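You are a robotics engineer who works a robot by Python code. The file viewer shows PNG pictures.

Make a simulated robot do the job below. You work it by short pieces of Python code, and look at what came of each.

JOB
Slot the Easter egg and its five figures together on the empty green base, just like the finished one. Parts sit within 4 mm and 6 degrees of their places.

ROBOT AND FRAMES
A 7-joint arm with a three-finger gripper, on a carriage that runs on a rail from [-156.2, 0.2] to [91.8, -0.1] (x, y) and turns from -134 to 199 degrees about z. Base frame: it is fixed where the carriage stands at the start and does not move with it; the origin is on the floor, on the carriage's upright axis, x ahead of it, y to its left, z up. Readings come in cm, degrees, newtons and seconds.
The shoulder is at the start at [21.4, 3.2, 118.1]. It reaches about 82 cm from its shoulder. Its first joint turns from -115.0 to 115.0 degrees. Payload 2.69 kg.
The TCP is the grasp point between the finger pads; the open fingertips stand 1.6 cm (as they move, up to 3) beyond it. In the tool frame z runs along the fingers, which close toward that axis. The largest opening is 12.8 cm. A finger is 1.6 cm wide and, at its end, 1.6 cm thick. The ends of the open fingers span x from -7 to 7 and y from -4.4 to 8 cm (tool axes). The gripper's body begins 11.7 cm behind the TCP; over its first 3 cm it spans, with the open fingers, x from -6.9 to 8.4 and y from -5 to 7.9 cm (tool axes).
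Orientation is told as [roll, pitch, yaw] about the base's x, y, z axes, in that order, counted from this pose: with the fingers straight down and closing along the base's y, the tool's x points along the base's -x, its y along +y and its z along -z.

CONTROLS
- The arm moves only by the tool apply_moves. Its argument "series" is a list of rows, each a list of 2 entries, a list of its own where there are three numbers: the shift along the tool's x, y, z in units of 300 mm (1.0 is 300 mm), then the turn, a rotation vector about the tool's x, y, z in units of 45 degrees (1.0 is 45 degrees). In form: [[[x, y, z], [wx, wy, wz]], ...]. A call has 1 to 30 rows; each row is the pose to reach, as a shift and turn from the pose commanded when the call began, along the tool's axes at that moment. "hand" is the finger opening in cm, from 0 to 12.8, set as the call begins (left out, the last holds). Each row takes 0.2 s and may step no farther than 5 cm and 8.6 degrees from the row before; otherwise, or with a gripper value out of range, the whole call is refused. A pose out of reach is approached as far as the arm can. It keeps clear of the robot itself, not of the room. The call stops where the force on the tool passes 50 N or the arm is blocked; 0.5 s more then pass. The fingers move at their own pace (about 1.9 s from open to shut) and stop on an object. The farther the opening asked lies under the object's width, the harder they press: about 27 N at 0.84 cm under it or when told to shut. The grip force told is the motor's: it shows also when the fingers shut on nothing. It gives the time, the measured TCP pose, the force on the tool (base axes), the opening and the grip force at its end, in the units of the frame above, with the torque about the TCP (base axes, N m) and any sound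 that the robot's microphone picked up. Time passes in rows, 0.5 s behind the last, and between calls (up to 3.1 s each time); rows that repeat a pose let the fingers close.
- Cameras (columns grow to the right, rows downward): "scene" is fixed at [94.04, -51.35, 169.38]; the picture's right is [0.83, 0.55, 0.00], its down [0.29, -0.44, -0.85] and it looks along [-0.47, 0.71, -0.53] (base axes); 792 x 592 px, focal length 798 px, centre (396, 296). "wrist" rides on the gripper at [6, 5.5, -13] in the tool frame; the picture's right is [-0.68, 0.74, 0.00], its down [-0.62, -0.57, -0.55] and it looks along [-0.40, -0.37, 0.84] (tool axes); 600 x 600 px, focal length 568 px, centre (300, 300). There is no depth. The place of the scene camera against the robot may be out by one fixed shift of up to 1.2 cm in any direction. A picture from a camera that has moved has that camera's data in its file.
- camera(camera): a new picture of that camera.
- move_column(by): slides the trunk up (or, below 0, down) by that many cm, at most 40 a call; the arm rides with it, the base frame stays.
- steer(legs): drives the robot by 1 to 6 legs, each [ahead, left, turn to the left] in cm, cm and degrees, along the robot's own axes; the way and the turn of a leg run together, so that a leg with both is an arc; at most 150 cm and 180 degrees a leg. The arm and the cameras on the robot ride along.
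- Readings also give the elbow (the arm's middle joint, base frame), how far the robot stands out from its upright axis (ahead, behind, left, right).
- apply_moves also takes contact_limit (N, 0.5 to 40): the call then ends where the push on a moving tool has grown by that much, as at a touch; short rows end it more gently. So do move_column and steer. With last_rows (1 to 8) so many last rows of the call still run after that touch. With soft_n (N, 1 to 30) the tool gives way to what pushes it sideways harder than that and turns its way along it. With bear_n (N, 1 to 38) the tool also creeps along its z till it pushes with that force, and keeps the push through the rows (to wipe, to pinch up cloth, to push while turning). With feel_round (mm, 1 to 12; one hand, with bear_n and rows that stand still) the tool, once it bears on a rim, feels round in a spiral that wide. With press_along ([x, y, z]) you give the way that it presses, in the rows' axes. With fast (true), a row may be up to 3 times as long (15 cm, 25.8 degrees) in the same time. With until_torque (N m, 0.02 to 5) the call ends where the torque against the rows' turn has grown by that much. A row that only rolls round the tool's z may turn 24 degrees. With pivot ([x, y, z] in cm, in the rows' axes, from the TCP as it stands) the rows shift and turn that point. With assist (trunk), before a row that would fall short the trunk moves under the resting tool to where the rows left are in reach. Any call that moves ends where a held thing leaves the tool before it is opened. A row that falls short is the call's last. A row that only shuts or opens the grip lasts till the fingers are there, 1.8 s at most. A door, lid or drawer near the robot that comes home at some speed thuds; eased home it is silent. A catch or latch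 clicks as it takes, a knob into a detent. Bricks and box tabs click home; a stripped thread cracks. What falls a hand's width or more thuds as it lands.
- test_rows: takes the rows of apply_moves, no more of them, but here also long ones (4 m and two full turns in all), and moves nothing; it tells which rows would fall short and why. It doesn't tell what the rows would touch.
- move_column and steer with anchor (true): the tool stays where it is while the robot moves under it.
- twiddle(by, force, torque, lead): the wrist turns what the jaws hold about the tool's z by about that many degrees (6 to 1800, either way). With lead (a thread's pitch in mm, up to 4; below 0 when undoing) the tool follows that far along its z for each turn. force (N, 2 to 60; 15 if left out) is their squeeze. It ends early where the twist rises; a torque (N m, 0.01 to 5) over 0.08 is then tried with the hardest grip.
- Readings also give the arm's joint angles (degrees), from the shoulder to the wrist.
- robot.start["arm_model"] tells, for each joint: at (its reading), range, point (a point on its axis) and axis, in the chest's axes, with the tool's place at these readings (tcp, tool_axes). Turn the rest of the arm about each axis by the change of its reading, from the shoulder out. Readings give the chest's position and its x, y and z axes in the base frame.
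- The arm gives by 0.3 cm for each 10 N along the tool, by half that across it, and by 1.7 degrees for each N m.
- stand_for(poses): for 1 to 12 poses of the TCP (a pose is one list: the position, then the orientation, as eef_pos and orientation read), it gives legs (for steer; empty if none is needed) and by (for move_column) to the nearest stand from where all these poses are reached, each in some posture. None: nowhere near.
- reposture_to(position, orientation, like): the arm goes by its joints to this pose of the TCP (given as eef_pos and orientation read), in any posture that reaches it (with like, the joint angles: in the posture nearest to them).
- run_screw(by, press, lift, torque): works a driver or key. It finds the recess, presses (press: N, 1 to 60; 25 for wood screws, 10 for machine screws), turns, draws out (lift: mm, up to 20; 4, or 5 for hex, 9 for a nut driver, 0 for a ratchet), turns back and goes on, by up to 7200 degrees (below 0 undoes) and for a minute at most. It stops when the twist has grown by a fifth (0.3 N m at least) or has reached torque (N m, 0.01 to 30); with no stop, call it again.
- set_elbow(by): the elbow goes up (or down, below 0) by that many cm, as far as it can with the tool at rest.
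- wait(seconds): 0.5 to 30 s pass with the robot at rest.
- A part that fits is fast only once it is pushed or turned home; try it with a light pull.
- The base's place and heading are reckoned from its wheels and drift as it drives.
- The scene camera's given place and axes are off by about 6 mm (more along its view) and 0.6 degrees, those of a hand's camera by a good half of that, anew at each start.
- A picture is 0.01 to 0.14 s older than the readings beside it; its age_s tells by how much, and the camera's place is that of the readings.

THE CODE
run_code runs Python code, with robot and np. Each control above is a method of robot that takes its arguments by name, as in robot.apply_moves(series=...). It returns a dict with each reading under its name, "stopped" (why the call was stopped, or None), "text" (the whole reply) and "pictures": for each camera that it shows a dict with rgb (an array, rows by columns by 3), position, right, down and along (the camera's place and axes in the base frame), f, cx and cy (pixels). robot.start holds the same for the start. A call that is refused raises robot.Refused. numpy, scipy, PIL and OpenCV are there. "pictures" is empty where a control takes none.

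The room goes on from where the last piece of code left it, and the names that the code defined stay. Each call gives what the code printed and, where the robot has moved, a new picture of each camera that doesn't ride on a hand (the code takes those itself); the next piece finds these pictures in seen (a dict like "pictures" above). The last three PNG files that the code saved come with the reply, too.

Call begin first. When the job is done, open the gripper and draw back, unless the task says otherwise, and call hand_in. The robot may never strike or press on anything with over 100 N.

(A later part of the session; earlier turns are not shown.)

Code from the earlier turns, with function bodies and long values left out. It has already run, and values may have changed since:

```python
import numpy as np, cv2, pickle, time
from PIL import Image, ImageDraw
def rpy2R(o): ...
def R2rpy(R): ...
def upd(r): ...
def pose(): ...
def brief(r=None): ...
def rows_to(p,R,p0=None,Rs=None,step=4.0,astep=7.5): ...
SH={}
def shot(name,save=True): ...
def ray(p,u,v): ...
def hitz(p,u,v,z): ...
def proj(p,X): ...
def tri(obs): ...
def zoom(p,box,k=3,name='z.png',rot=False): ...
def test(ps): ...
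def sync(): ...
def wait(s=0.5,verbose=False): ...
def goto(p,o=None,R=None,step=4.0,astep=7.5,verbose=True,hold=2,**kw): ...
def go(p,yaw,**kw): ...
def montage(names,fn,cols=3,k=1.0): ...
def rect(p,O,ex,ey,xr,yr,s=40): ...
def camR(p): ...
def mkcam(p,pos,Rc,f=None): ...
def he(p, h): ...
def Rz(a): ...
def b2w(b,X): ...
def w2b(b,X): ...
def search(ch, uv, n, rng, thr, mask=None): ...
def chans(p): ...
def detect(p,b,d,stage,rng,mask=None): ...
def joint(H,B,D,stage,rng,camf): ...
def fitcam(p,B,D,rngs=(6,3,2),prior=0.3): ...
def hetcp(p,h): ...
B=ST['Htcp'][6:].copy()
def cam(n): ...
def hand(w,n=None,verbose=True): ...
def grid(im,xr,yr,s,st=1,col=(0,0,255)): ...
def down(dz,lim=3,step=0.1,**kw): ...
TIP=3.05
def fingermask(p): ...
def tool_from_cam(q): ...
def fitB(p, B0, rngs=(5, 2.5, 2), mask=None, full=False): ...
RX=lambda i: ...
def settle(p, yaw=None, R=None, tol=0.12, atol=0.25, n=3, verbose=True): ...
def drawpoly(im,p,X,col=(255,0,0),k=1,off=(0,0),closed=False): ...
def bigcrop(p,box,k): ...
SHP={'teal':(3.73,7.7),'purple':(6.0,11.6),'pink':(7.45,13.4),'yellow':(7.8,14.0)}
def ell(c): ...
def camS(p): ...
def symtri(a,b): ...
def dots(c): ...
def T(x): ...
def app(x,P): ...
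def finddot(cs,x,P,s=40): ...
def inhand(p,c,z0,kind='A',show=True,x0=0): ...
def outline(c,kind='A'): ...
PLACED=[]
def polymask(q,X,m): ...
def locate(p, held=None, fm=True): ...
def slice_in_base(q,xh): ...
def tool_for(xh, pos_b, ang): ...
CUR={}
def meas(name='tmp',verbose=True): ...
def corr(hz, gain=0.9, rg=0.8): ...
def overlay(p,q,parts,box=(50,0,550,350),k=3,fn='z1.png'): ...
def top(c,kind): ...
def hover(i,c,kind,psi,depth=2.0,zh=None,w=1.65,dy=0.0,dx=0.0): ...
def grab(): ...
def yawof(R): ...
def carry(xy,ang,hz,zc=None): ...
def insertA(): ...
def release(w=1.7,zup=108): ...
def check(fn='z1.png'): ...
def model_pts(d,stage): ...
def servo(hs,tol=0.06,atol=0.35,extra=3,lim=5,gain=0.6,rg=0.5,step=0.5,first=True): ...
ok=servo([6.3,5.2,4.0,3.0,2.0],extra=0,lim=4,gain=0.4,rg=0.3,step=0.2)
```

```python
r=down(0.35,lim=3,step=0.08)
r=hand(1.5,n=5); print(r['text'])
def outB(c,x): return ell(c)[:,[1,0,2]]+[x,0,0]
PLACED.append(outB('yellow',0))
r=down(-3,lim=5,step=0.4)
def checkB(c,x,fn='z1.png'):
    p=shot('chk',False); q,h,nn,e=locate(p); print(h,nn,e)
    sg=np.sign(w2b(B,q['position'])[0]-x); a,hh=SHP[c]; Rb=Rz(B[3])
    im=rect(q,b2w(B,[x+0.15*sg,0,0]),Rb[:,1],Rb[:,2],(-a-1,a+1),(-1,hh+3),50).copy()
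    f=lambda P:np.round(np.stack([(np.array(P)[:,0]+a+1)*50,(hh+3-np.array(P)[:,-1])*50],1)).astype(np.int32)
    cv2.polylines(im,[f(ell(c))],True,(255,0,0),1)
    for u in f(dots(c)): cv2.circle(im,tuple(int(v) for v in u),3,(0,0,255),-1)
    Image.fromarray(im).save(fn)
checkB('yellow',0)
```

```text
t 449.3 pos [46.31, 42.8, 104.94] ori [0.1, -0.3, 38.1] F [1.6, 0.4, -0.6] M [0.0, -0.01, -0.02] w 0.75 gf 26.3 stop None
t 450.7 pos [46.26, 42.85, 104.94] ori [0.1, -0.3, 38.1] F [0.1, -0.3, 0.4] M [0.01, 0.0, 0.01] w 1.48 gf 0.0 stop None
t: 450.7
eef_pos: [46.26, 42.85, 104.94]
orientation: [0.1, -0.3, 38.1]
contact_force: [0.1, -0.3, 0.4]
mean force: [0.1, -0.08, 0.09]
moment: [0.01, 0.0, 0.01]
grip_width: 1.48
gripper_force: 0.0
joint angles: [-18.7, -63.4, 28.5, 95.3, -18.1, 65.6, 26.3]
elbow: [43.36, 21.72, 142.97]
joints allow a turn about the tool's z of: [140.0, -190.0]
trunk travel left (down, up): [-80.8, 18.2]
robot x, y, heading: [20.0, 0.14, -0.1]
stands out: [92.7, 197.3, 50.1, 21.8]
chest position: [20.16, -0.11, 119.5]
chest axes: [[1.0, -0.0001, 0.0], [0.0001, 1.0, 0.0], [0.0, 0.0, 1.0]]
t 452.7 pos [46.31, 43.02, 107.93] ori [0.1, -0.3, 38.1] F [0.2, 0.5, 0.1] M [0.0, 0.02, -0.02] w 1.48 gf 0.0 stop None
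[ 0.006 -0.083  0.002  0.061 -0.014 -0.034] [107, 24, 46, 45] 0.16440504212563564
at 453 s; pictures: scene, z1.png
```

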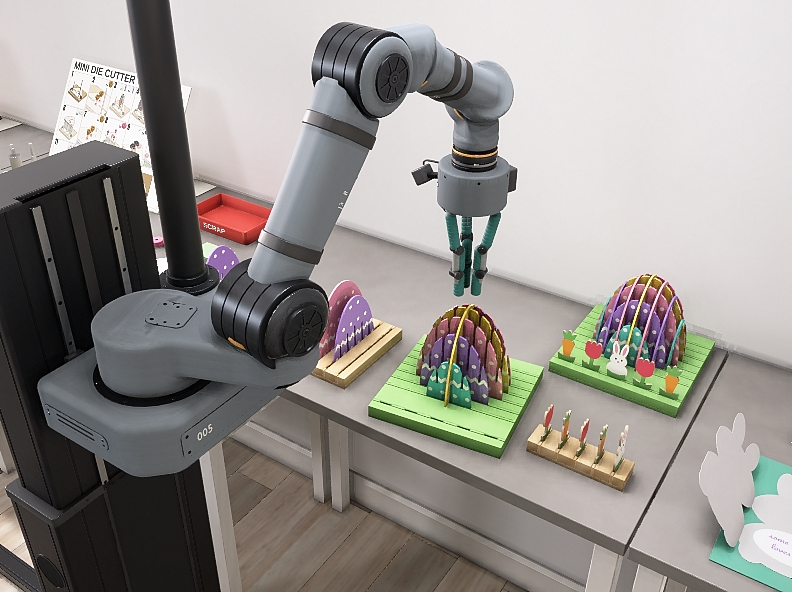

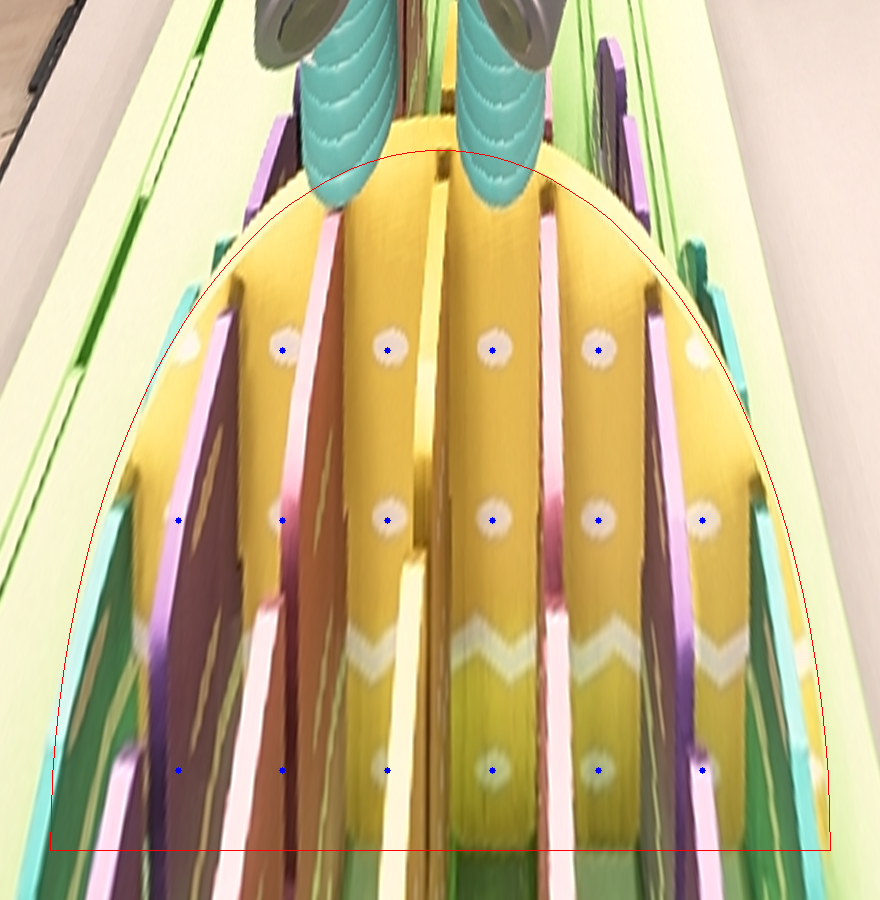

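```python
hover(7,'pink','B',30,depth=1.6,w=1.7)
def meshB(x,ang,htop,hmid,tipz):
    if not carry([x,0],ang,htop+1.4): return False
    if not servo([htop+0.7,htop+0.4],extra=2,lim=4,tol=0.09,atol=0.45): return False
    n=max(2,int(np.ceil((htop-hmid)/1.3)))
    if not servo(list(np.linspace(htop+0.4,hmid+0.4,n+1)[1:]),extra=2,lim=4,gain=0.5,rg=0.4,step=0.3,tol=0.08,atol=0.45,first=False): return False
    hr=tipz+CUR['xh'][2]+TIP
    if hr<hmid+0.3:
        n=max(1,int(np.ceil((hmid+0.4-hr)/1.1)))
        if not servo(list(np.linspace(hmid+0.4,hr,n+1)[1:]),extra=0,lim=4,gain=0.4,rg=0.3,step=0.2,first=False): return False
    return True
if grab(): print(meshB(2.1,-90,13.5,6.7,14.15))
Image.fromarray(bigcrop(SH['tmp'],(0,0,600,450),2)).save('z1.png')
```

```text
t 459.9 pos [10.25, 40.98, 103.48] ori [-0.2, -0.2, 30.0] F [-0.8, -0.9, -0.4] M [-0.01, 0.01, 0.0] w 1.48 gf 0.1 stop None
t 462.4 pos [10.22, 41.01, 100.92] ori [-0.1, -0.1, 30.0] F [0.3, 0.0, 1.1] M [-0.03, 0.01, 0.04] w 1.48 gf 0.1 stop None
t 463.9 pos [10.23, 41.0, 100.91] ori [-0.2, -0.2, 30.0] F [0.4, -0.9, 0.3] M [-0.01, -0.04, 0.01] w 0.81 gf 26.8 stop None
t 466.2 pos [10.21, 40.96, 103.35] ori [0.0, -0.1, 30.0] F [-0.1, -0.4, -0.9] M [0.01, 0.02, 0.01] w 0.81 gf 26.3 stop None
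t 468.5 pos [10.22, 41.16, 117.78] ori [-0.1, 0.0, 30.0] F [0.0, 0.7, -0.7] M [-0.03, 0.0, -0.02] w 0.81 gf 26.4 stop None
inhand pink dots 14 x [ -0.012   0.206 -14.689  -0.6    -0.188  -0.054] rms px 0.04
t 473.8 pos [48.39, 43.43, 117.5] ori [-0.5, -0.7, 38.0] F [-0.4, -0.9, 0.4] M [0.0, -0.01, 0.03] w 0.81 gf 26.7 stop None
inhand pink dots 14 x [ -0.01    0.217 -14.69   -0.55   -0.195  -0.084] rms px 0.06
  h 14.73 exy [0.126 0.136] erot [-0.272 -0.305  0.073] | loc [ 0.06  0.02 -0.24  0.    0.    0.04] [47, 15, 16, 16] 0.16 F [-0.4, -0.9, 0.4]
  h 14.10 exy [0.019 0.055] erot [ 0.16  -0.055  0.065] | loc [ 0.07  0.04 -0.2   0.    0.    0.03] [46, 15, 14, 14] 0.15 F [-0.2, 0.2, 0.1]
  h 13.90 exy [0.027 0.038] erot [ 0.16  -0.055  0.084] | loc [ 0.09  0.06 -0.16  0.    0.    0.05] [46, 15, 14, 14] 0.15 F [0.1, 0.2, -0.2]
  h 12.73 exy [-0.035 -0.001] erot [ 0.247 -0.004  0.067] | loc [ 0.03 -0.03 -0.03  0.    0.    0.03] [47, 12, 12, 12] 0.1 F [0.5, 0.1, -0.8]
  h 11.63 exy [0.034 0.009] erot [ 0.249 -0.004  0.048] | loc [ 0.1   0.04 -0.12  0.01  0.    0.01] [46, 12, 12, 12] 0.15 F [0.6, -0.2, -0.5]
  h 10.66 exy [-0.005 -0.058] erot [ 0.212 -0.14   0.065] | loc [ 0.02  0.03 -0.1   0.01  0.    0.03] [45, 12, 12, 12] 0.14 F [-0.4, 1.6, -1.0]
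  h 9.30 exy [-0.025  0.017] erot [ 0.212 -0.14   0.094] | loc [ 0.02 -0.03 -0.02  0.01  0.    0.06] [48, 12, 12, 12] 0.13 F [0.4, 0.4, -0.3]
  h 8.16 exy [-0.034  0.018] erot [ 0.127 -0.19   0.101] | loc [ 0.08 -0.03 -0.12  0.01  0.    0.06] [49, 12, 12, 12] 0.13 F [0.4, 0.1, -0.9]
  h 7.08 exy [ 0.005 -0.057] erot [ 0.212 -0.141  0.094] | loc [-0.09 -0.05 -0.06  0.01  0.   -0.04] [53, 12, 12, 12] 0.1 F [-0.4, 1.0, -0.8]
  h 6.31 exy [ 0.022 -0.048] erot [ 0.213 -0.14   0.08 ] | loc [ 0.04 -0.11 -0.12  0.01  0.   -0.06] [62, 12, 12, 12] 0.12 F [-0.1, -0.6, -0.4]
  h 5.22 exy [0.001 0.014] erot [ 0.214 -0.137  0.07 ] | loc [-0.    0.04 -0.12  0.01  0.01 -0.07] [69, 12, 12, 12] 0.11 F [0.0, -0.5, -0.1]
  h 4.36 exy [0.023 0.016] erot [ 0.137 -0.175  0.067] | loc [ 0.04  0.09 -0.15  0.01  0.02  0.03] [75, 15, 12, 13] 0.13 F [-0.2, 0.1, -0.6]
  h 3.42 exy [ 0.033 -0.013] erot [0.124 0.03  0.015] | loc [ 0.1   0.02 -0.11  0.02  0.   -0.22] [86, 21, 13, 14] 0.1 F [1.1, 0.1, -0.4]
  h 2.56 exy [-0.008 -0.062] erot [ 0.152 -0.184  0.02 ] | loc [ 0.05 -0.07 -0.02  0.03  0.01 -0.02] [94, 21, 16, 16] 0.11 F [0.5, 0.0, 0.1]
True
at 493 s; pictures: scene, hv.png, ih.png, z1.png
```

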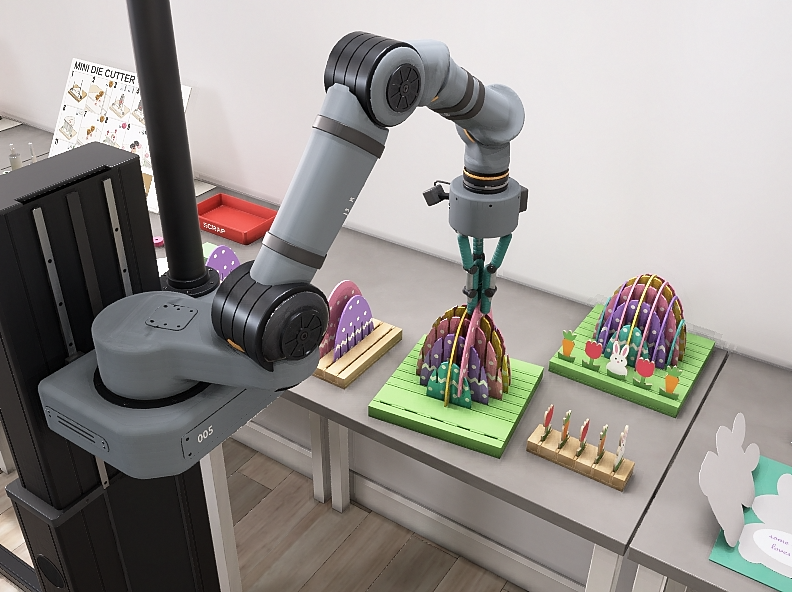

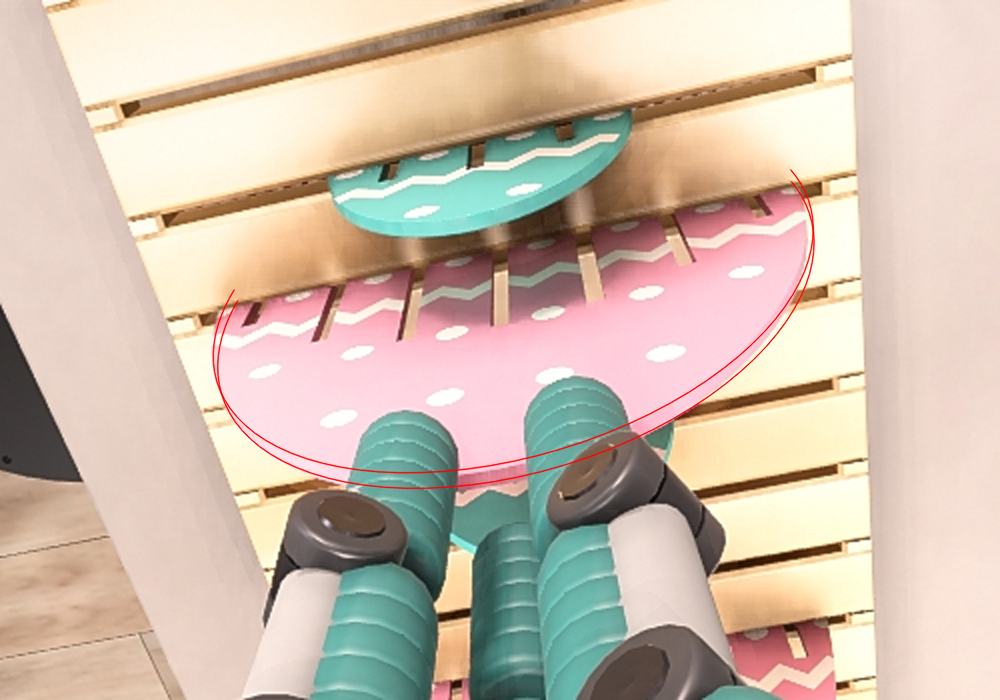

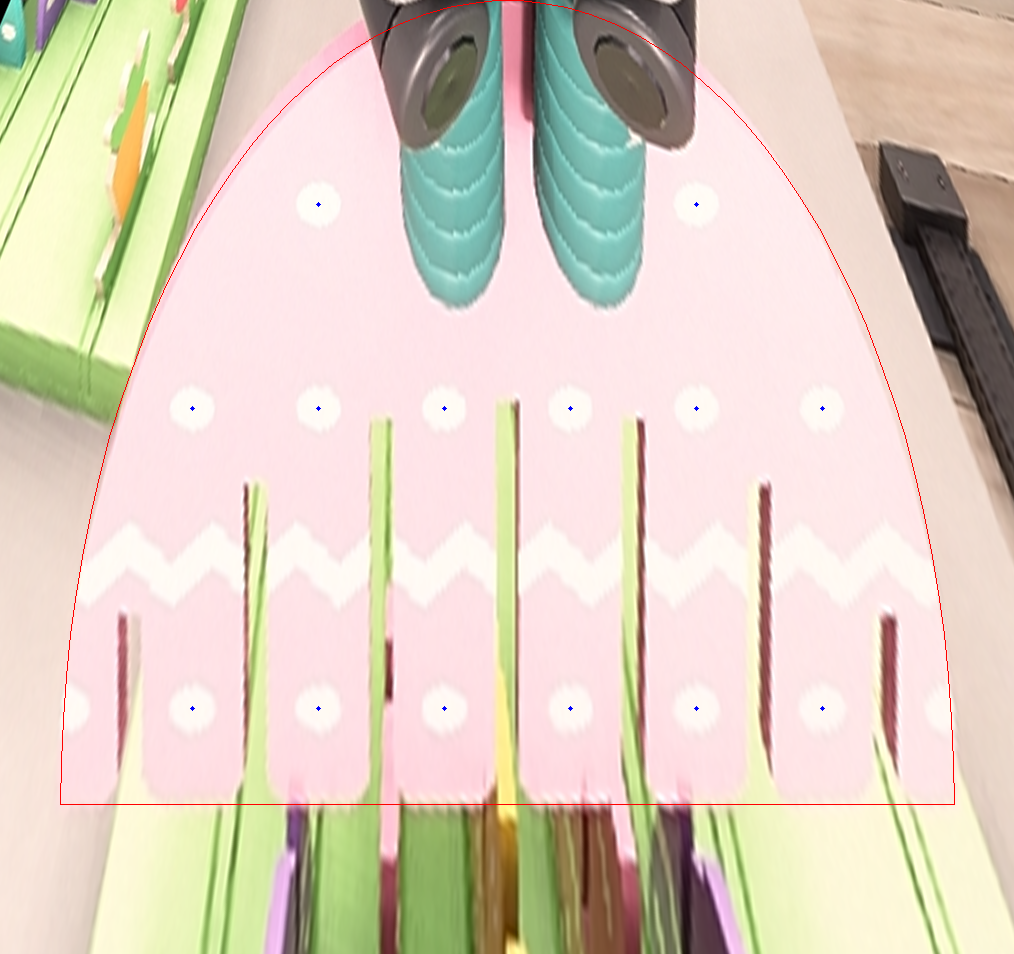

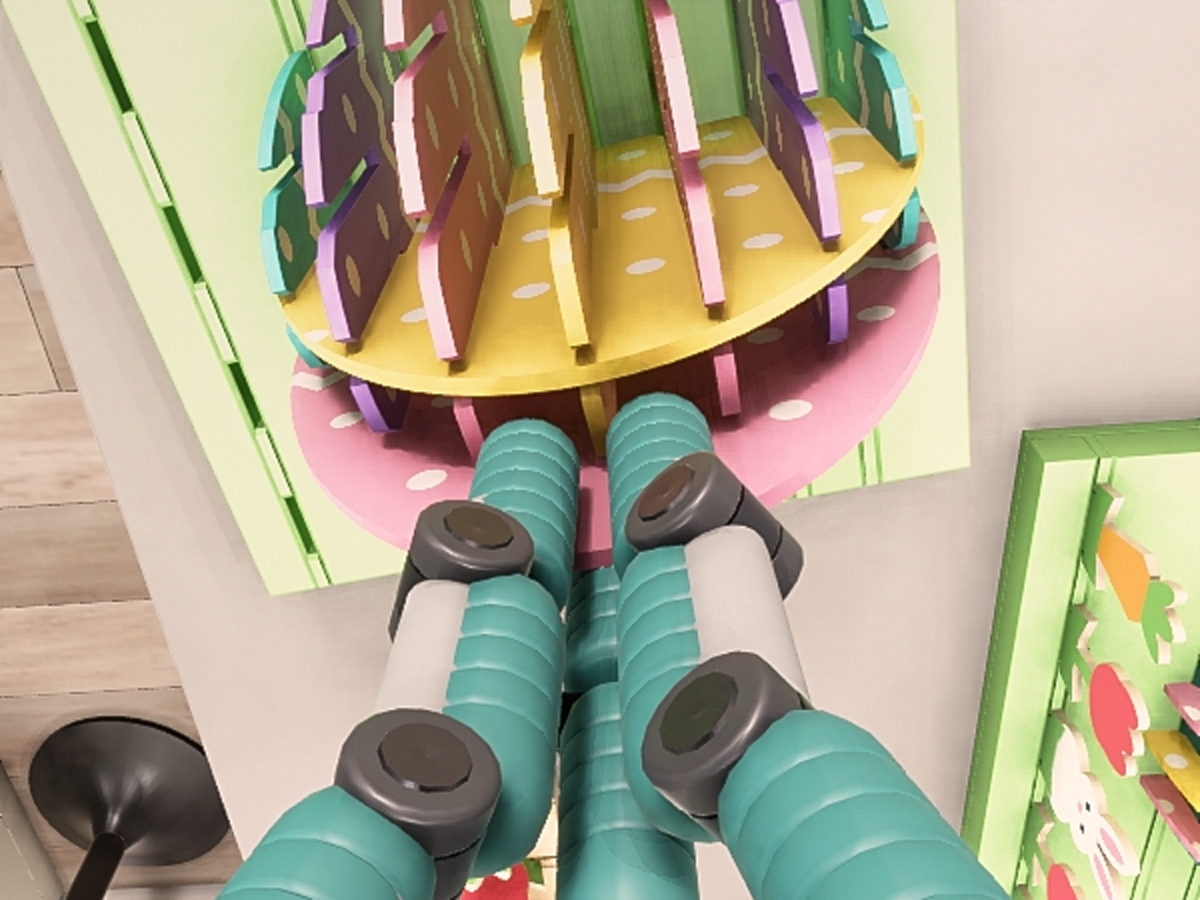

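```python
def dropB(c,x,w=1.65):
    r=hand(w,n=5); 
    ex=[l for l in r['text'].split('\n') if 'sound' in l or 'heard' in l]
    if ex: print(ex)
    PLACED.append(outB(c,x)); r=down(-3,lim=5,step=0.4); checkB(c,x)
dropB('pink',2.1)
hover(2,'pink','B',30,depth=1.55,w=1.7)
```

```text
t 494.0 pos [48.34, 43.21, 105.11] ori [0.0, -0.8, 38.0] F [0.1, -0.1, -0.4] M [-0.03, 0.05, 0.0] w 1.64 gf 0.0 stop None
t 496.0 pos [48.19, 43.17, 108.11] ori [0.0, -0.8, 38.0] F [0.5, -0.1, 0.7] M [-0.02, -0.04, 0.01] w 1.64 gf 0.1 stop None
[ 0.17   0.056 -0.079  0.015 -0.008  0.029] [101, 21, 39, 36] 0.18498225851871256
t 503.0 pos [23.25, 41.09, 103.45] ori [0.2, 0.3, 30.0] F [-0.3, -0.2, 0.5] M [-0.02, -0.01, -0.03] w 1.64 gf 0.2 stop None
at 503 s; pictures: scene, z1.png, hv.png
```

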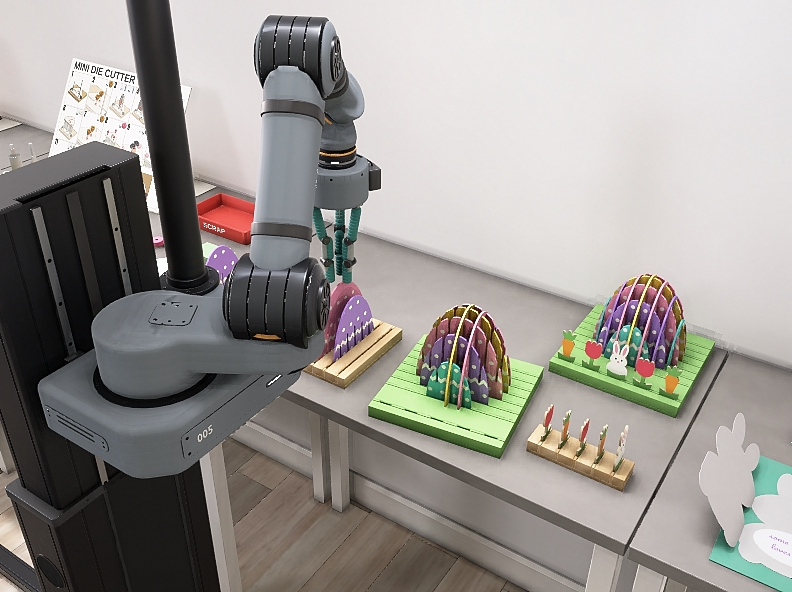

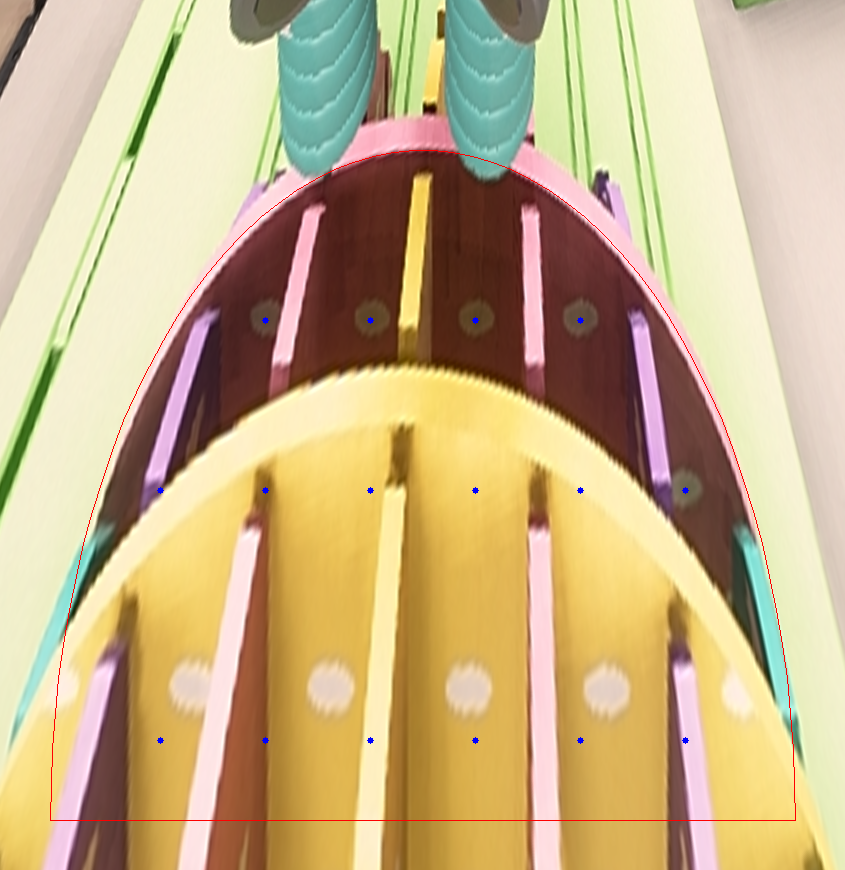

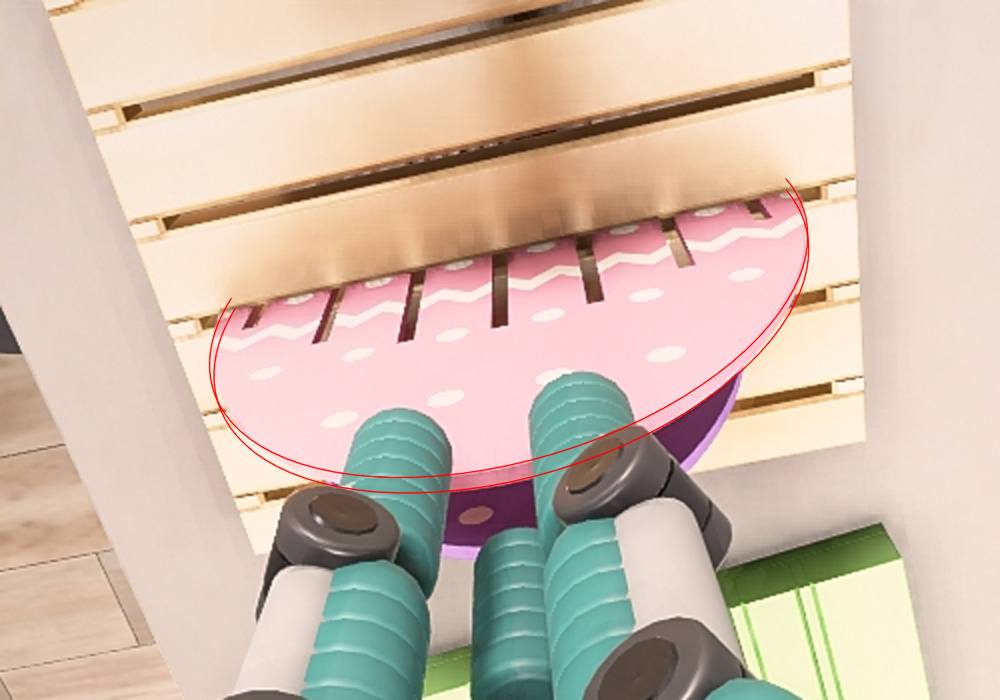

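```python
if grab(): print(meshB(-2.1,-90,13.5,6.7,14.2))
Image.fromarray(bigcrop(SH['tmp'],(0,0,600,450),2)).save('z1.png')
```

```text
t 505.3 pos [23.19, 40.99, 101.15] ori [0.1, 0.2, 30.1] F [0.5, -0.1, 0.0] M [0.03, 0.0, -0.01] w 1.64 gf 0.2 stop None
t 506.9 pos [23.18, 40.97, 101.16] ori [0.1, 0.0, 29.9] F [0.1, 0.0, 0.0] M [0.0, -0.06, 0.01] w 0.76 gf 26.8 stop None
t 509.3 pos [23.24, 40.98, 103.58] ori [0.2, 0.0, 30.1] F [0.5, -0.4, 0.5] M [-0.02, 0.0, -0.03] w 0.76 gf 26.4 stop None
t 511.6 pos [23.12, 41.06, 118.06] ori [0.2, 0.1, 30.1] F [0.4, 0.6, 0.0] M [0.02, 0.04, 0.02] w 0.76 gf 27.5 stop None
inhand pink dots 14 x [ -0.023   0.221 -14.907  -0.537  -0.31   -0.06 ] rms px 0.06
t 515.5 pos [44.15, 42.52, 117.6] ori [-0.2, -0.9, 37.8] F [0.5, -0.1, -0.4] M [0.04, -0.01, -0.01] w 0.76 gf 27.4 stop None
inhand pink dots 14 x [ -0.023   0.214 -14.905  -0.565  -0.313  -0.088] rms px 0.05
  h 14.65 exy [0.078 0.084] erot [-0.017 -0.318 -0.058] | loc [ 0.1   0.2  -0.2   0.02 -0.    0.11] [45, 15, 26, 25] 0.22 F [0.5, -0.1, -0.4]
  h 14.26 exy [-0.06   0.016] erot [-0.098  0.216  0.405] | loc [ 0.11 -0.02 -0.09  0.02  0.    0.07] [45, 15, 26, 26] 0.21 F [-0.5, -0.1, 0.1]
  h 13.84 exy [-0.017  0.028] erot [-0.096  0.217 -0.085] | loc [ 0.13  0.13 -0.08  0.02  0.    0.08] [44, 15, 26, 26] 0.2 F [-1.2, 0.0, -0.1]
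  h 12.76 exy [ 0.045 -0.004] erot [-0.093  0.217 -0.113] | loc [ 0.1   0.13 -0.14  0.02  0.    0.05] [41, 12, 26, 27] 0.24 F [-0.6, -0.4, -1.0]
  h 11.59 exy [-0.066 -0.004] erot [-0.084  0.216 -0.141] | loc [ 0.24  0.01 -0.25  0.03  0.    0.03] [52, 12, 29, 30] 0.2 F [-0.2, -0.4, -0.7]
  h 10.47 exy [ 0.041 -0.016] erot [-0.077  0.216 -0.165] | loc [ 0.13 -0.14 -0.19  0.04  0.    0.  ] [62, 12, 29, 29] 0.19 F [-0.2, 0.3, 0.3]
  h 9.43 exy [-0.004  0.003] erot [-0.084  0.219 -0.16 ] | loc [ 0.01 -0.   -0.1   0.03  0.    0.01] [71, 12, 31, 32] 0.19 F [0.1, 0.7, 0.0]
  h 8.20 exy [ 0.001 -0.02 ] erot [-0.08   0.218 -0.138] | loc [ 0.08 -0.   -0.17  0.03  0.    0.03] [84, 12, 35, 35] 0.17 F [-0.4, -0.3, -0.5]
  h 7.22 exy [-0.004 -0.076] erot [-0.086  0.076 -0.13 ] | loc [ 0.06  0.12 -0.1   0.06  0.    0.04] [88, 12, 38, 39] 0.18 F [-0.1, 0.1, -0.8]
  h 6.08 exy [-0.023 -0.008] erot [-0.036  0.213 -0.138] | loc [ 0.1   0.08 -0.04  0.08  0.01  0.03] [99, 15, 39, 40] 0.15 F [0.7, 0.4, -0.6]
  h 5.25 exy [ 0.01  -0.047] erot [ 0.002  0.207 -0.138] | loc [-0.01 -0.11 -0.06  0.11  0.    0.03] [101, 15, 43, 42] 0.16 F [0.6, -0.3, 0.5]
  h 4.24 exy [ 0.044 -0.036] erot [-0.033  0.215 -0.145] | loc [ 0.12  0.05 -0.15  0.08  0.01  0.02] [104, 18, 45, 45] 0.17 F [0.7, -0.5, 0.2]
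  h 3.24 exy [0.005 0.075] erot [-0.041  0.172 -0.142] | loc [-0.02  0.12 -0.11  0.16  0.02  0.03] [98, 24, 49, 51] 0.19 F [-0.3, -0.4, -0.7]
  h 2.32 exy [ 0.017 -0.075] erot [ 0.05   0.115 -0.097] | loc [ 0.02  0.1  -0.1   0.11 -0.    0.07] [115, 27, 51, 50] 0.15 F [-0.4, 0.2, -0.9]
True
at 534 s; pictures: scene, ih.png, z1.png
```

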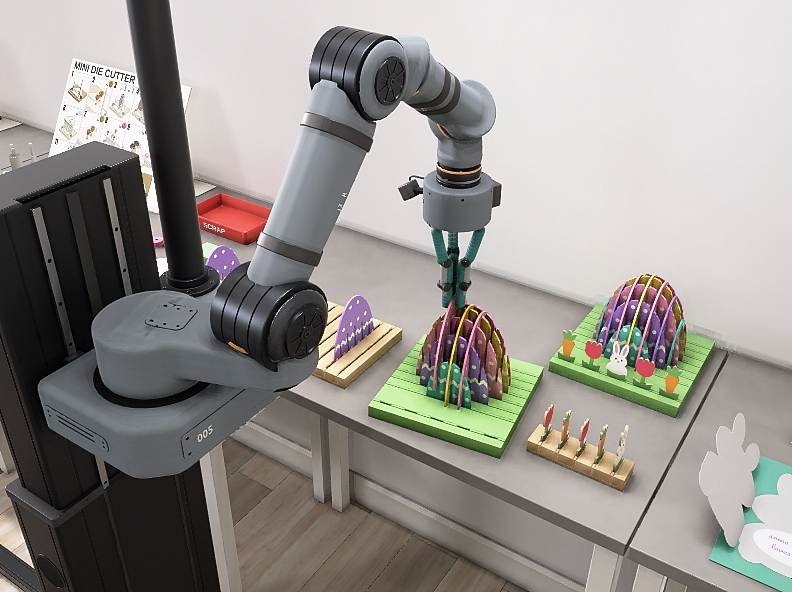

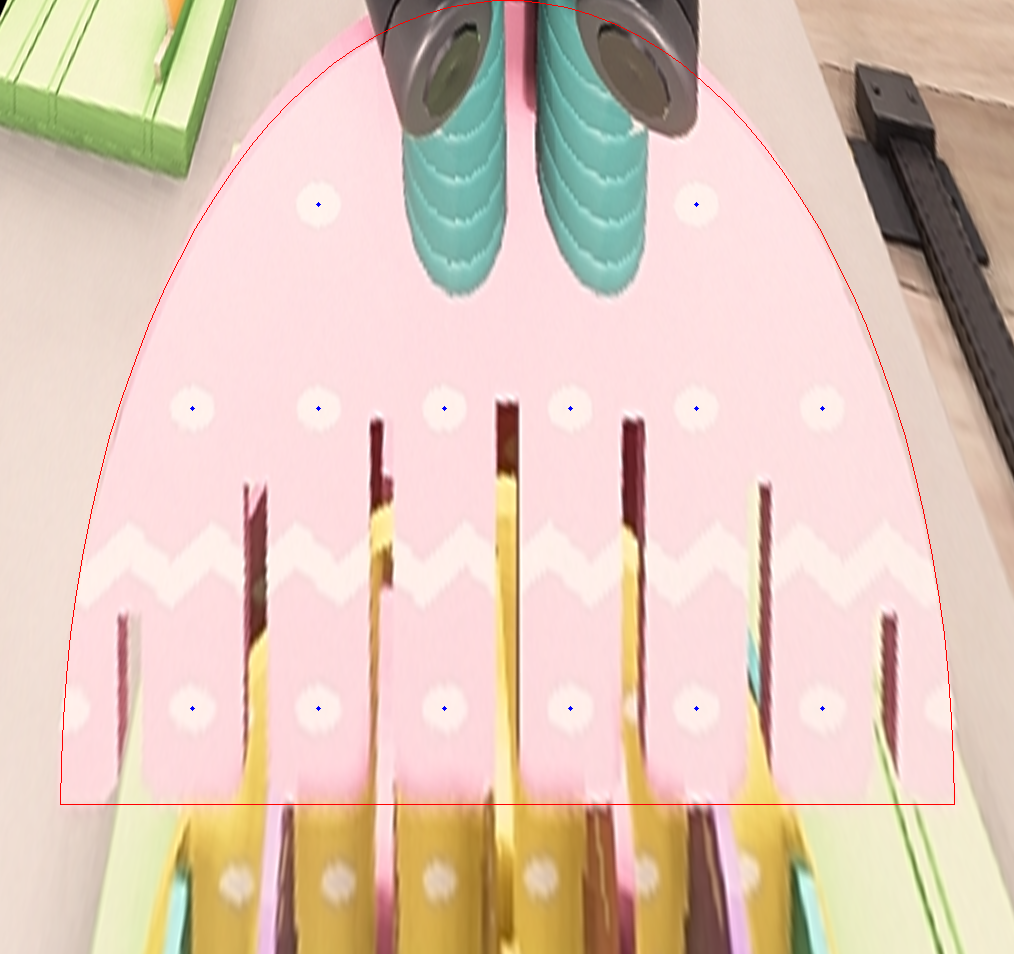

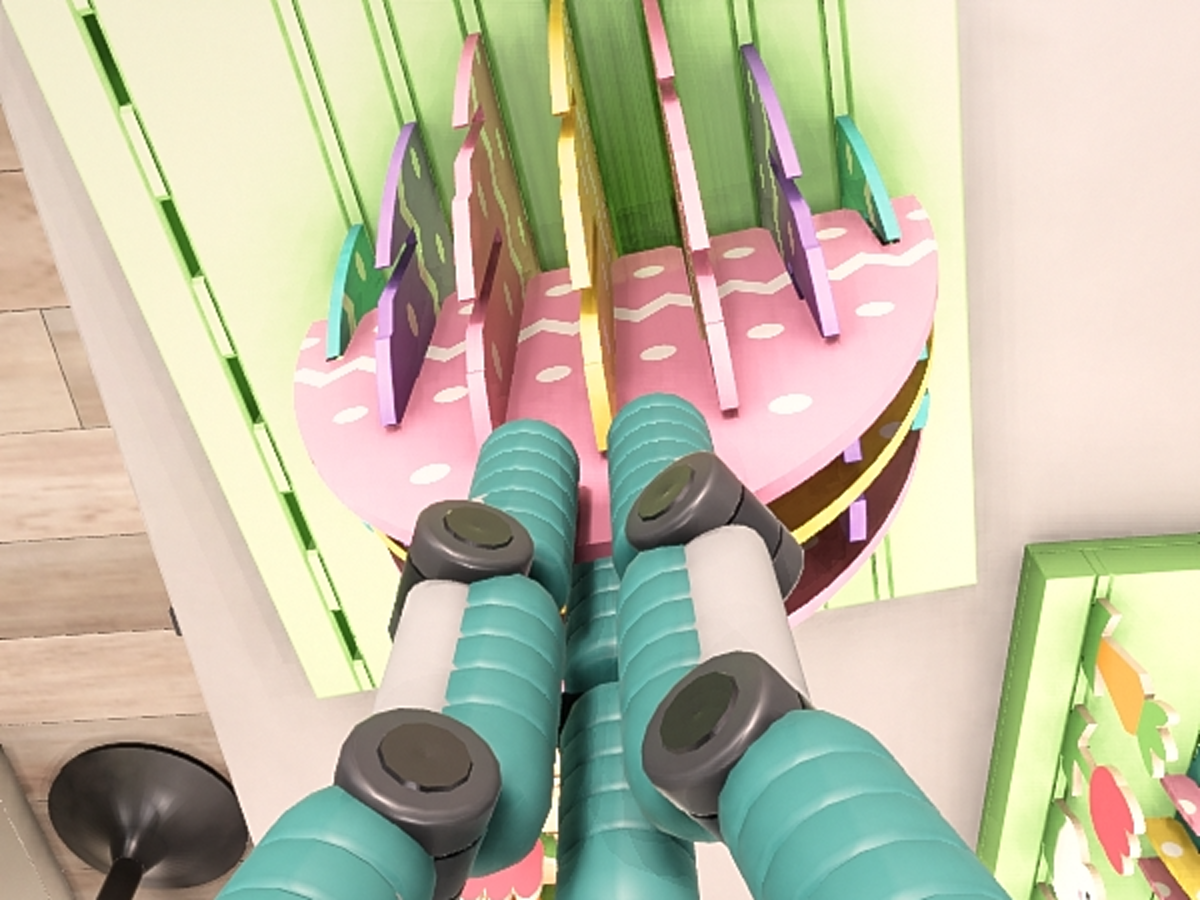

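```python
dropB('pink',-2.1)
hover(5,'teal','B',30,depth=1.6,w=1.7)
```

```text
t 535.3 pos [44.31, 42.48, 105.18] ori [0.0, -0.5, 37.8] F [-0.3, 0.7, -0.7] M [-0.03, -0.03, -0.03] w 1.65 gf 0.1 stop None
t 537.4 pos [44.27, 42.67, 108.33] ori [0.0, -0.5, 37.8] F [0.4, 0.1, 0.5] M [-0.03, 0.04, -0.04] w 1.65 gf 0.1 stop None
[ 0.071  0.045 -0.14   0.096  0.002  0.061] [113, 24, 51, 52] 0.17743548969193151
t 543.2 pos [15.35, 40.94, 97.69] ori [-0.1, 0.0, 30.2] F [0.4, -0.2, 0.0] M [0.01, -0.01, 0.0] w 1.65 gf 0.1 stop None
at 543 s; pictures: scene, z1.png, hv.png
```

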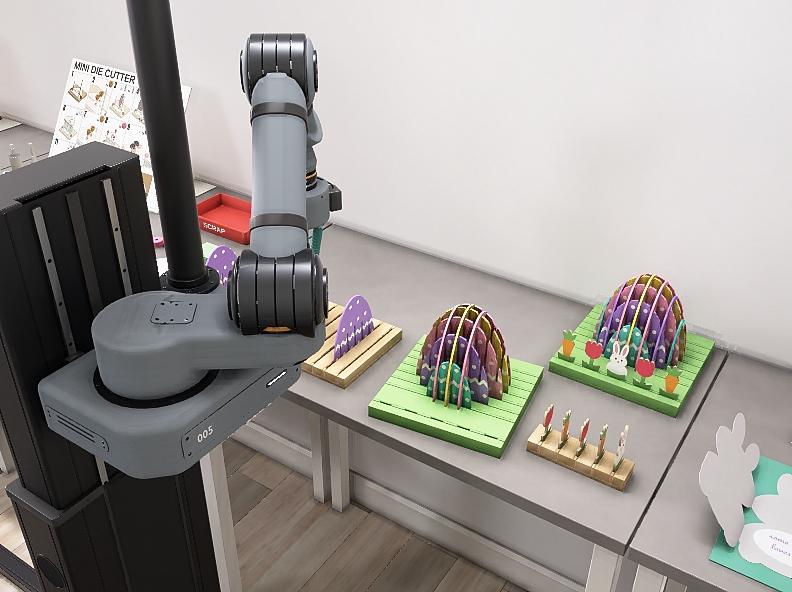

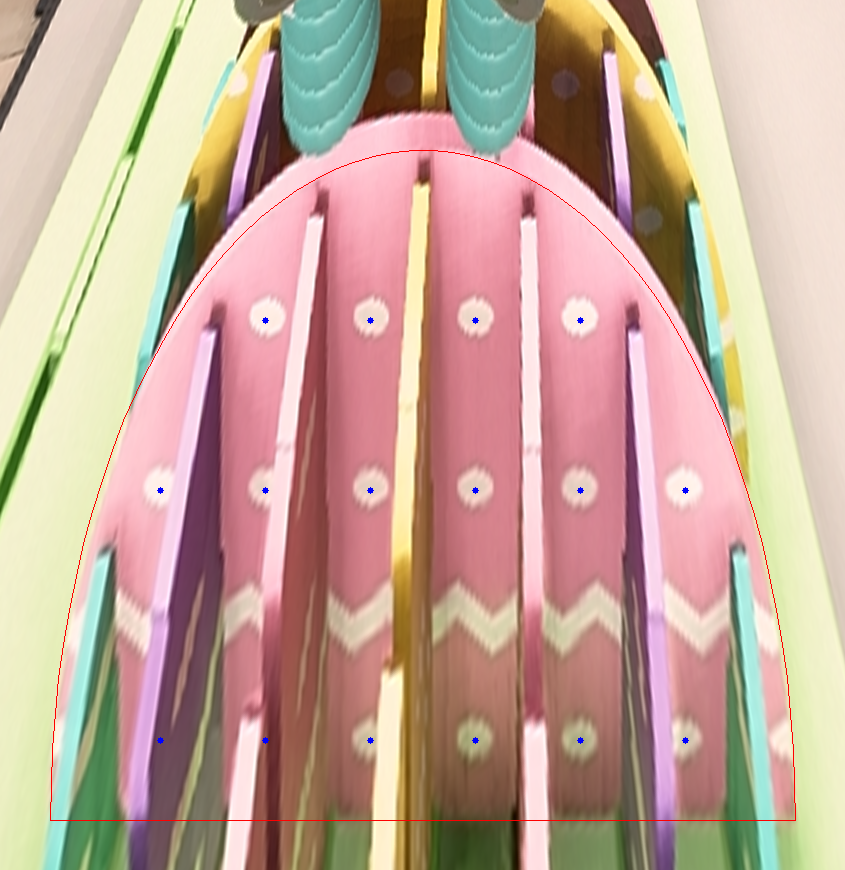

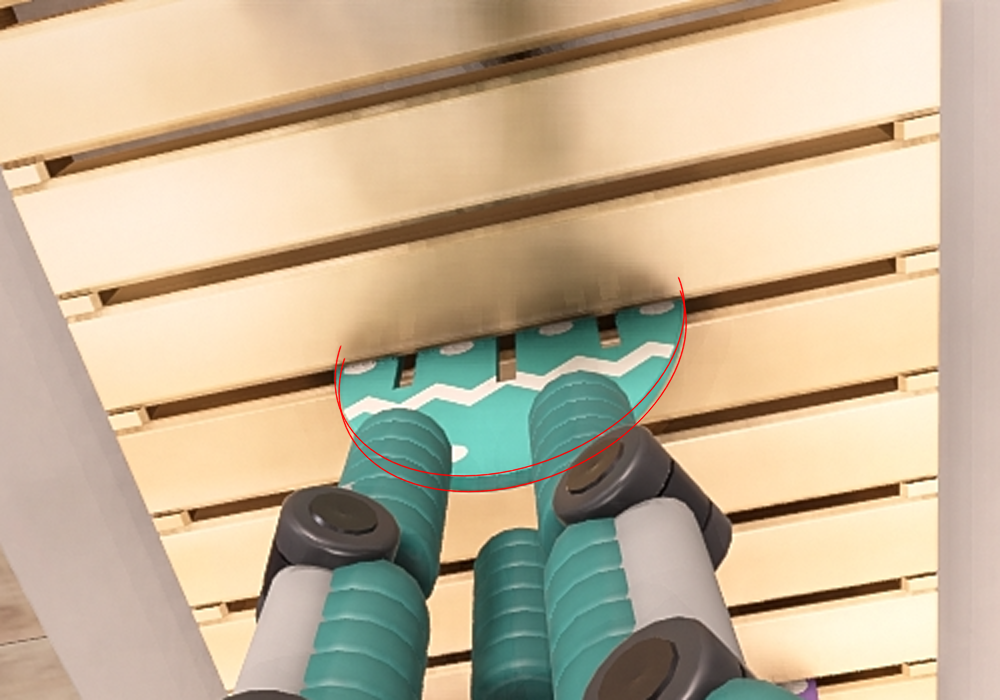

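```python
if grab(): print(meshB(6.3,-90,8.0,3.85,10.4))
Image.fromarray(bigcrop(SH['tmp'],(0,0,600,450),2)).save('z1.png')
s_=robot.camera(camera='scene')['pictures']['scene']; zoom(s_,(410,260,550,420),6,'z2.png')
```

```text
t 545.6 pos [15.46, 40.73, 95.34] ori [-0.1, 0.0, 30.2] F [0.3, 1.1, 0.1] M [-0.01, 0.01, 0.02] w 1.65 gf 0.1 stop None
t 546.3 pos [15.3, 41.04, 95.26] ori [-0.1, 0.0, 30.2] F [-0.2, -0.4, -0.2] M [0.01, -0.02, -0.02] w 1.65 gf 0.0 stop None
t 548.1 pos [15.43, 41.02, 95.31] ori [-0.2, -0.2, 30.2] F [1.5, -0.2, -1.2] M [-0.01, -0.11, -0.04] w 0.86 gf 26.9 stop None
t 550.5 pos [15.28, 41.1, 97.71] ori [-0.1, 0.0, 30.2] F [0.7, -0.6, 0.5] M [0.01, 0.03, -0.03] w 0.77 gf 27.0 stop None
t 552.8 pos [15.4, 41.07, 112.16] ori [-0.1, 0.0, 30.2] F [-0.4, 0.1, 0.3] M [0.0, -0.02, 0.01] w 0.77 gf 27.2 stop None
inhand teal dots 4 x [ 0.077  0.277 -9.044 -0.149 -0.073  0.095] rms px 0.03
t 560.1 pos [52.6, 43.87, 106.14] ori [-0.1, -0.3, 37.8] F [0.2, -0.5, -0.1] M [0.01, 0.0, -0.05] w 0.77 gf 27.1 stop None
inhand teal dots 4 x [ 0.065  0.238 -8.942 -0.411 -0.055 -0.   ] rms px 0.09
  h 9.20 exy [-0.058  0.039] erot [ 0.025  0.106 -0.202] | loc [-0.02  0.11 -0.15  0.02  0.01 -0.12] [81, 18, 42, 42] 0.22 F [0.2, -0.5, -0.1]
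  h 8.78 exy [-0.054  0.039] erot [ 0.074  0.027 -0.132] | loc [-0.01 -0.05 -0.07  0.01  0.01 -0.05] [82, 18, 42, 41] 0.23 F [0.6, 0.2, -0.9]
  h 8.41 exy [-0.049  0.042] erot [ 0.068  0.021 -0.164] | loc [-0.04  0.07  0.04  0.01  0.01 -0.08] [81, 18, 42, 40] 0.19 F [0.2, -0.3, 0.1]
  h 7.38 exy [ 0.075 -0.026] erot [ 0.022  0.108 -0.219] | loc [-0.02  0.01  0.01  0.01  0.01 -0.14] [80, 18, 39, 39] 0.2 F [0.0, 0.0, -0.6]
  h 6.41 exy [ 0.012 -0.012] erot [ 0.076  0.025 -0.177] | loc [-0.03 -0.01 -0.11  0.02  0.01 -0.1 ] [79, 18, 39, 38] 0.23 F [-0.1, 0.5, -0.3]
  h 5.30 exy [-0.028  0.011] erot [ 0.078  0.02  -0.18 ] | loc [-0.14 -0.02  0.04  0.02  0.01 -0.1 ] [79, 18, 38, 38] 0.2 F [-0.2, -0.1, 0.6]
  h 4.23 exy [-0.046  0.024] erot [ 0.078  0.017 -0.186] | loc [ 0.04  0.02  0.06  0.02  0.01 -0.11] [78, 18, 32, 31] 0.19 F [0.0, -0.2, -0.7]
True
at 568 s; pictures: scene, ih.png, z1.png, z2.png
```

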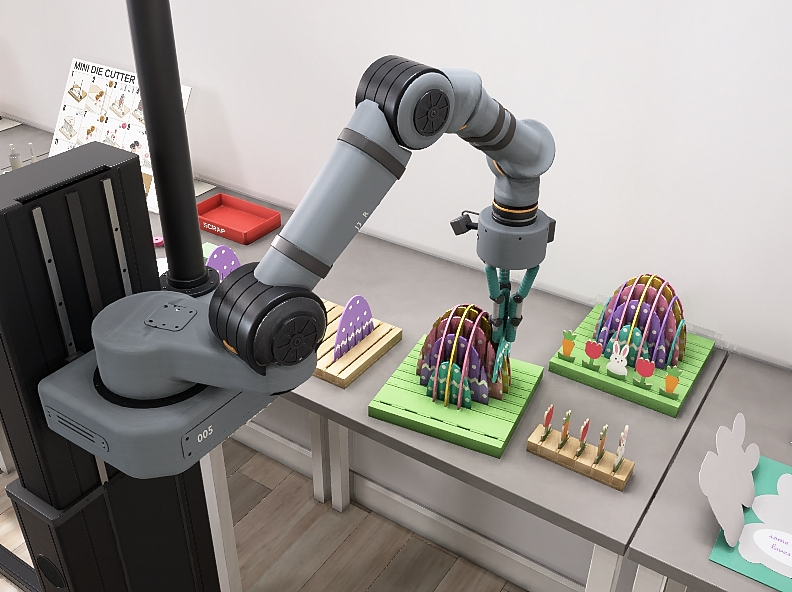

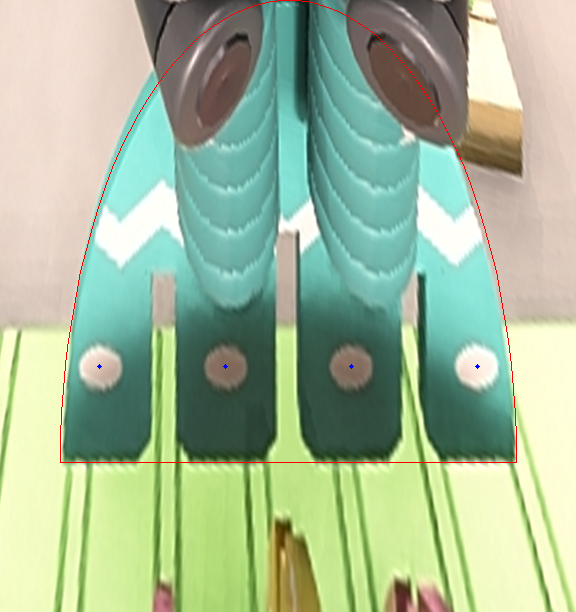

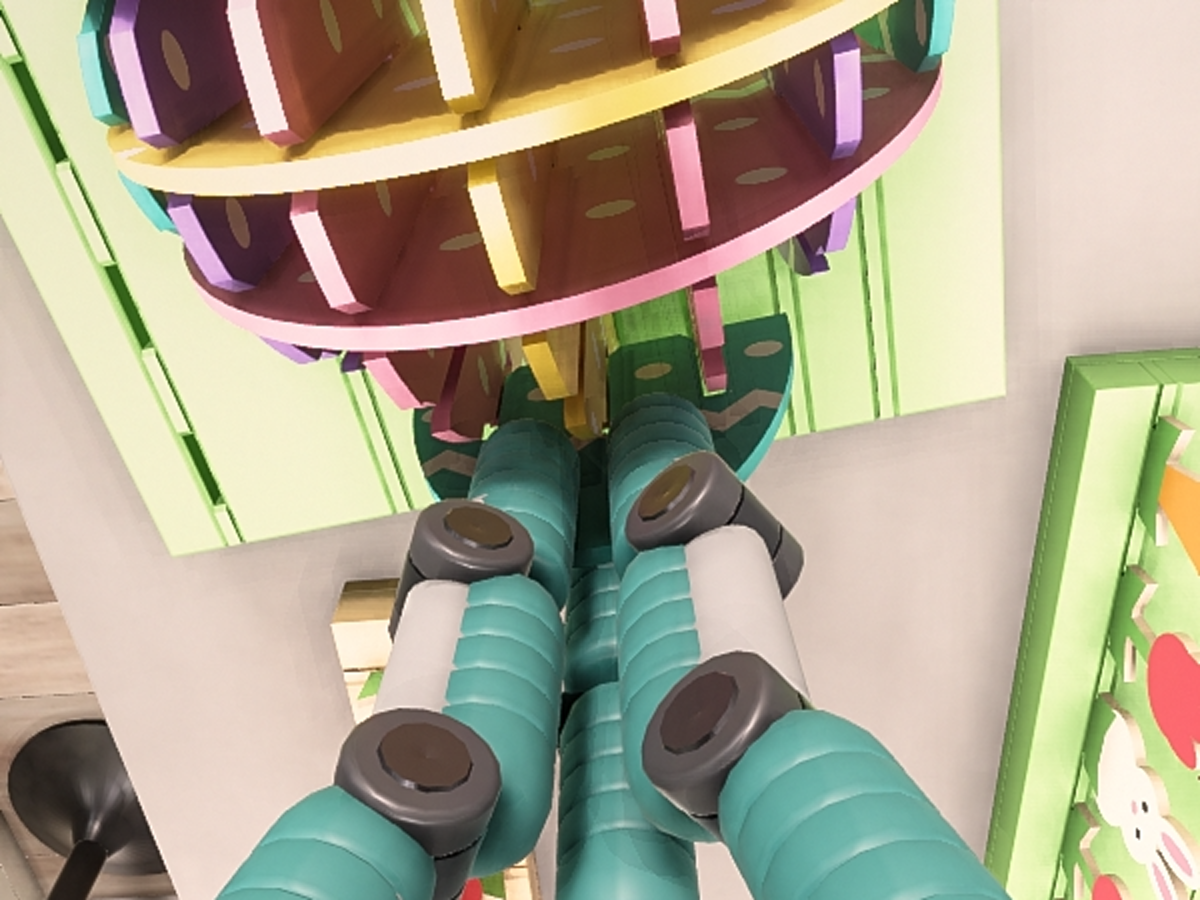

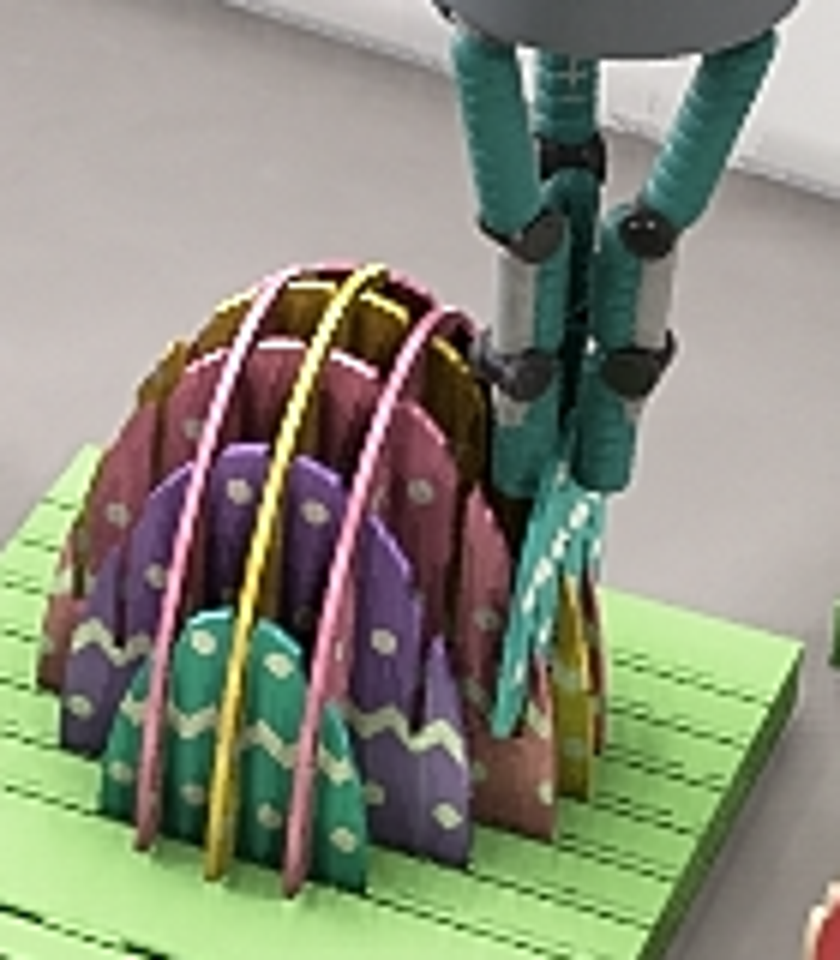

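```python
ok=servo([3.6,2.9],extra=0,lim=3,gain=0.4,rg=0.3,step=0.1,first=False); print(ok)
r=wait(1); print(r['text'][:200])
Image.fromarray(bigcrop(SH['tmp'],(150,100,450,320),4)).save('z1.png')
```

```text
h 3.51 exy [ 0.116 -0.074] erot [ 0.082  0.012 -0.219] | loc [ 0.02 -0.01  0.04  0.02  0.   -0.14] [76, 15, 32, 30] 0.2 F [0.2, -0.3, -0.3]
  h 2.97 exy [-0.024 -0.063] erot [ 0.08   0.016 -0.229] | loc [-0.1   0.01  0.06  0.02  0.   -0.15] [76, 15, 29, 32] 0.18 F [0.5, -0.3, -0.2]
True
t: 572.5
eef_pos: [52.71, 43.88, 99.7]
orientation: [-0.1, -0.4, 37.8]
contact_force: [-0.5, -0.1, -0.4]
mean force: [-0.13, -0.08, -0.45]
moment: [0.02, -0.02, 0.0]
grip_width: 0.77
gripper_force: 26
at 573 s; pictures: scene, z1.png
```

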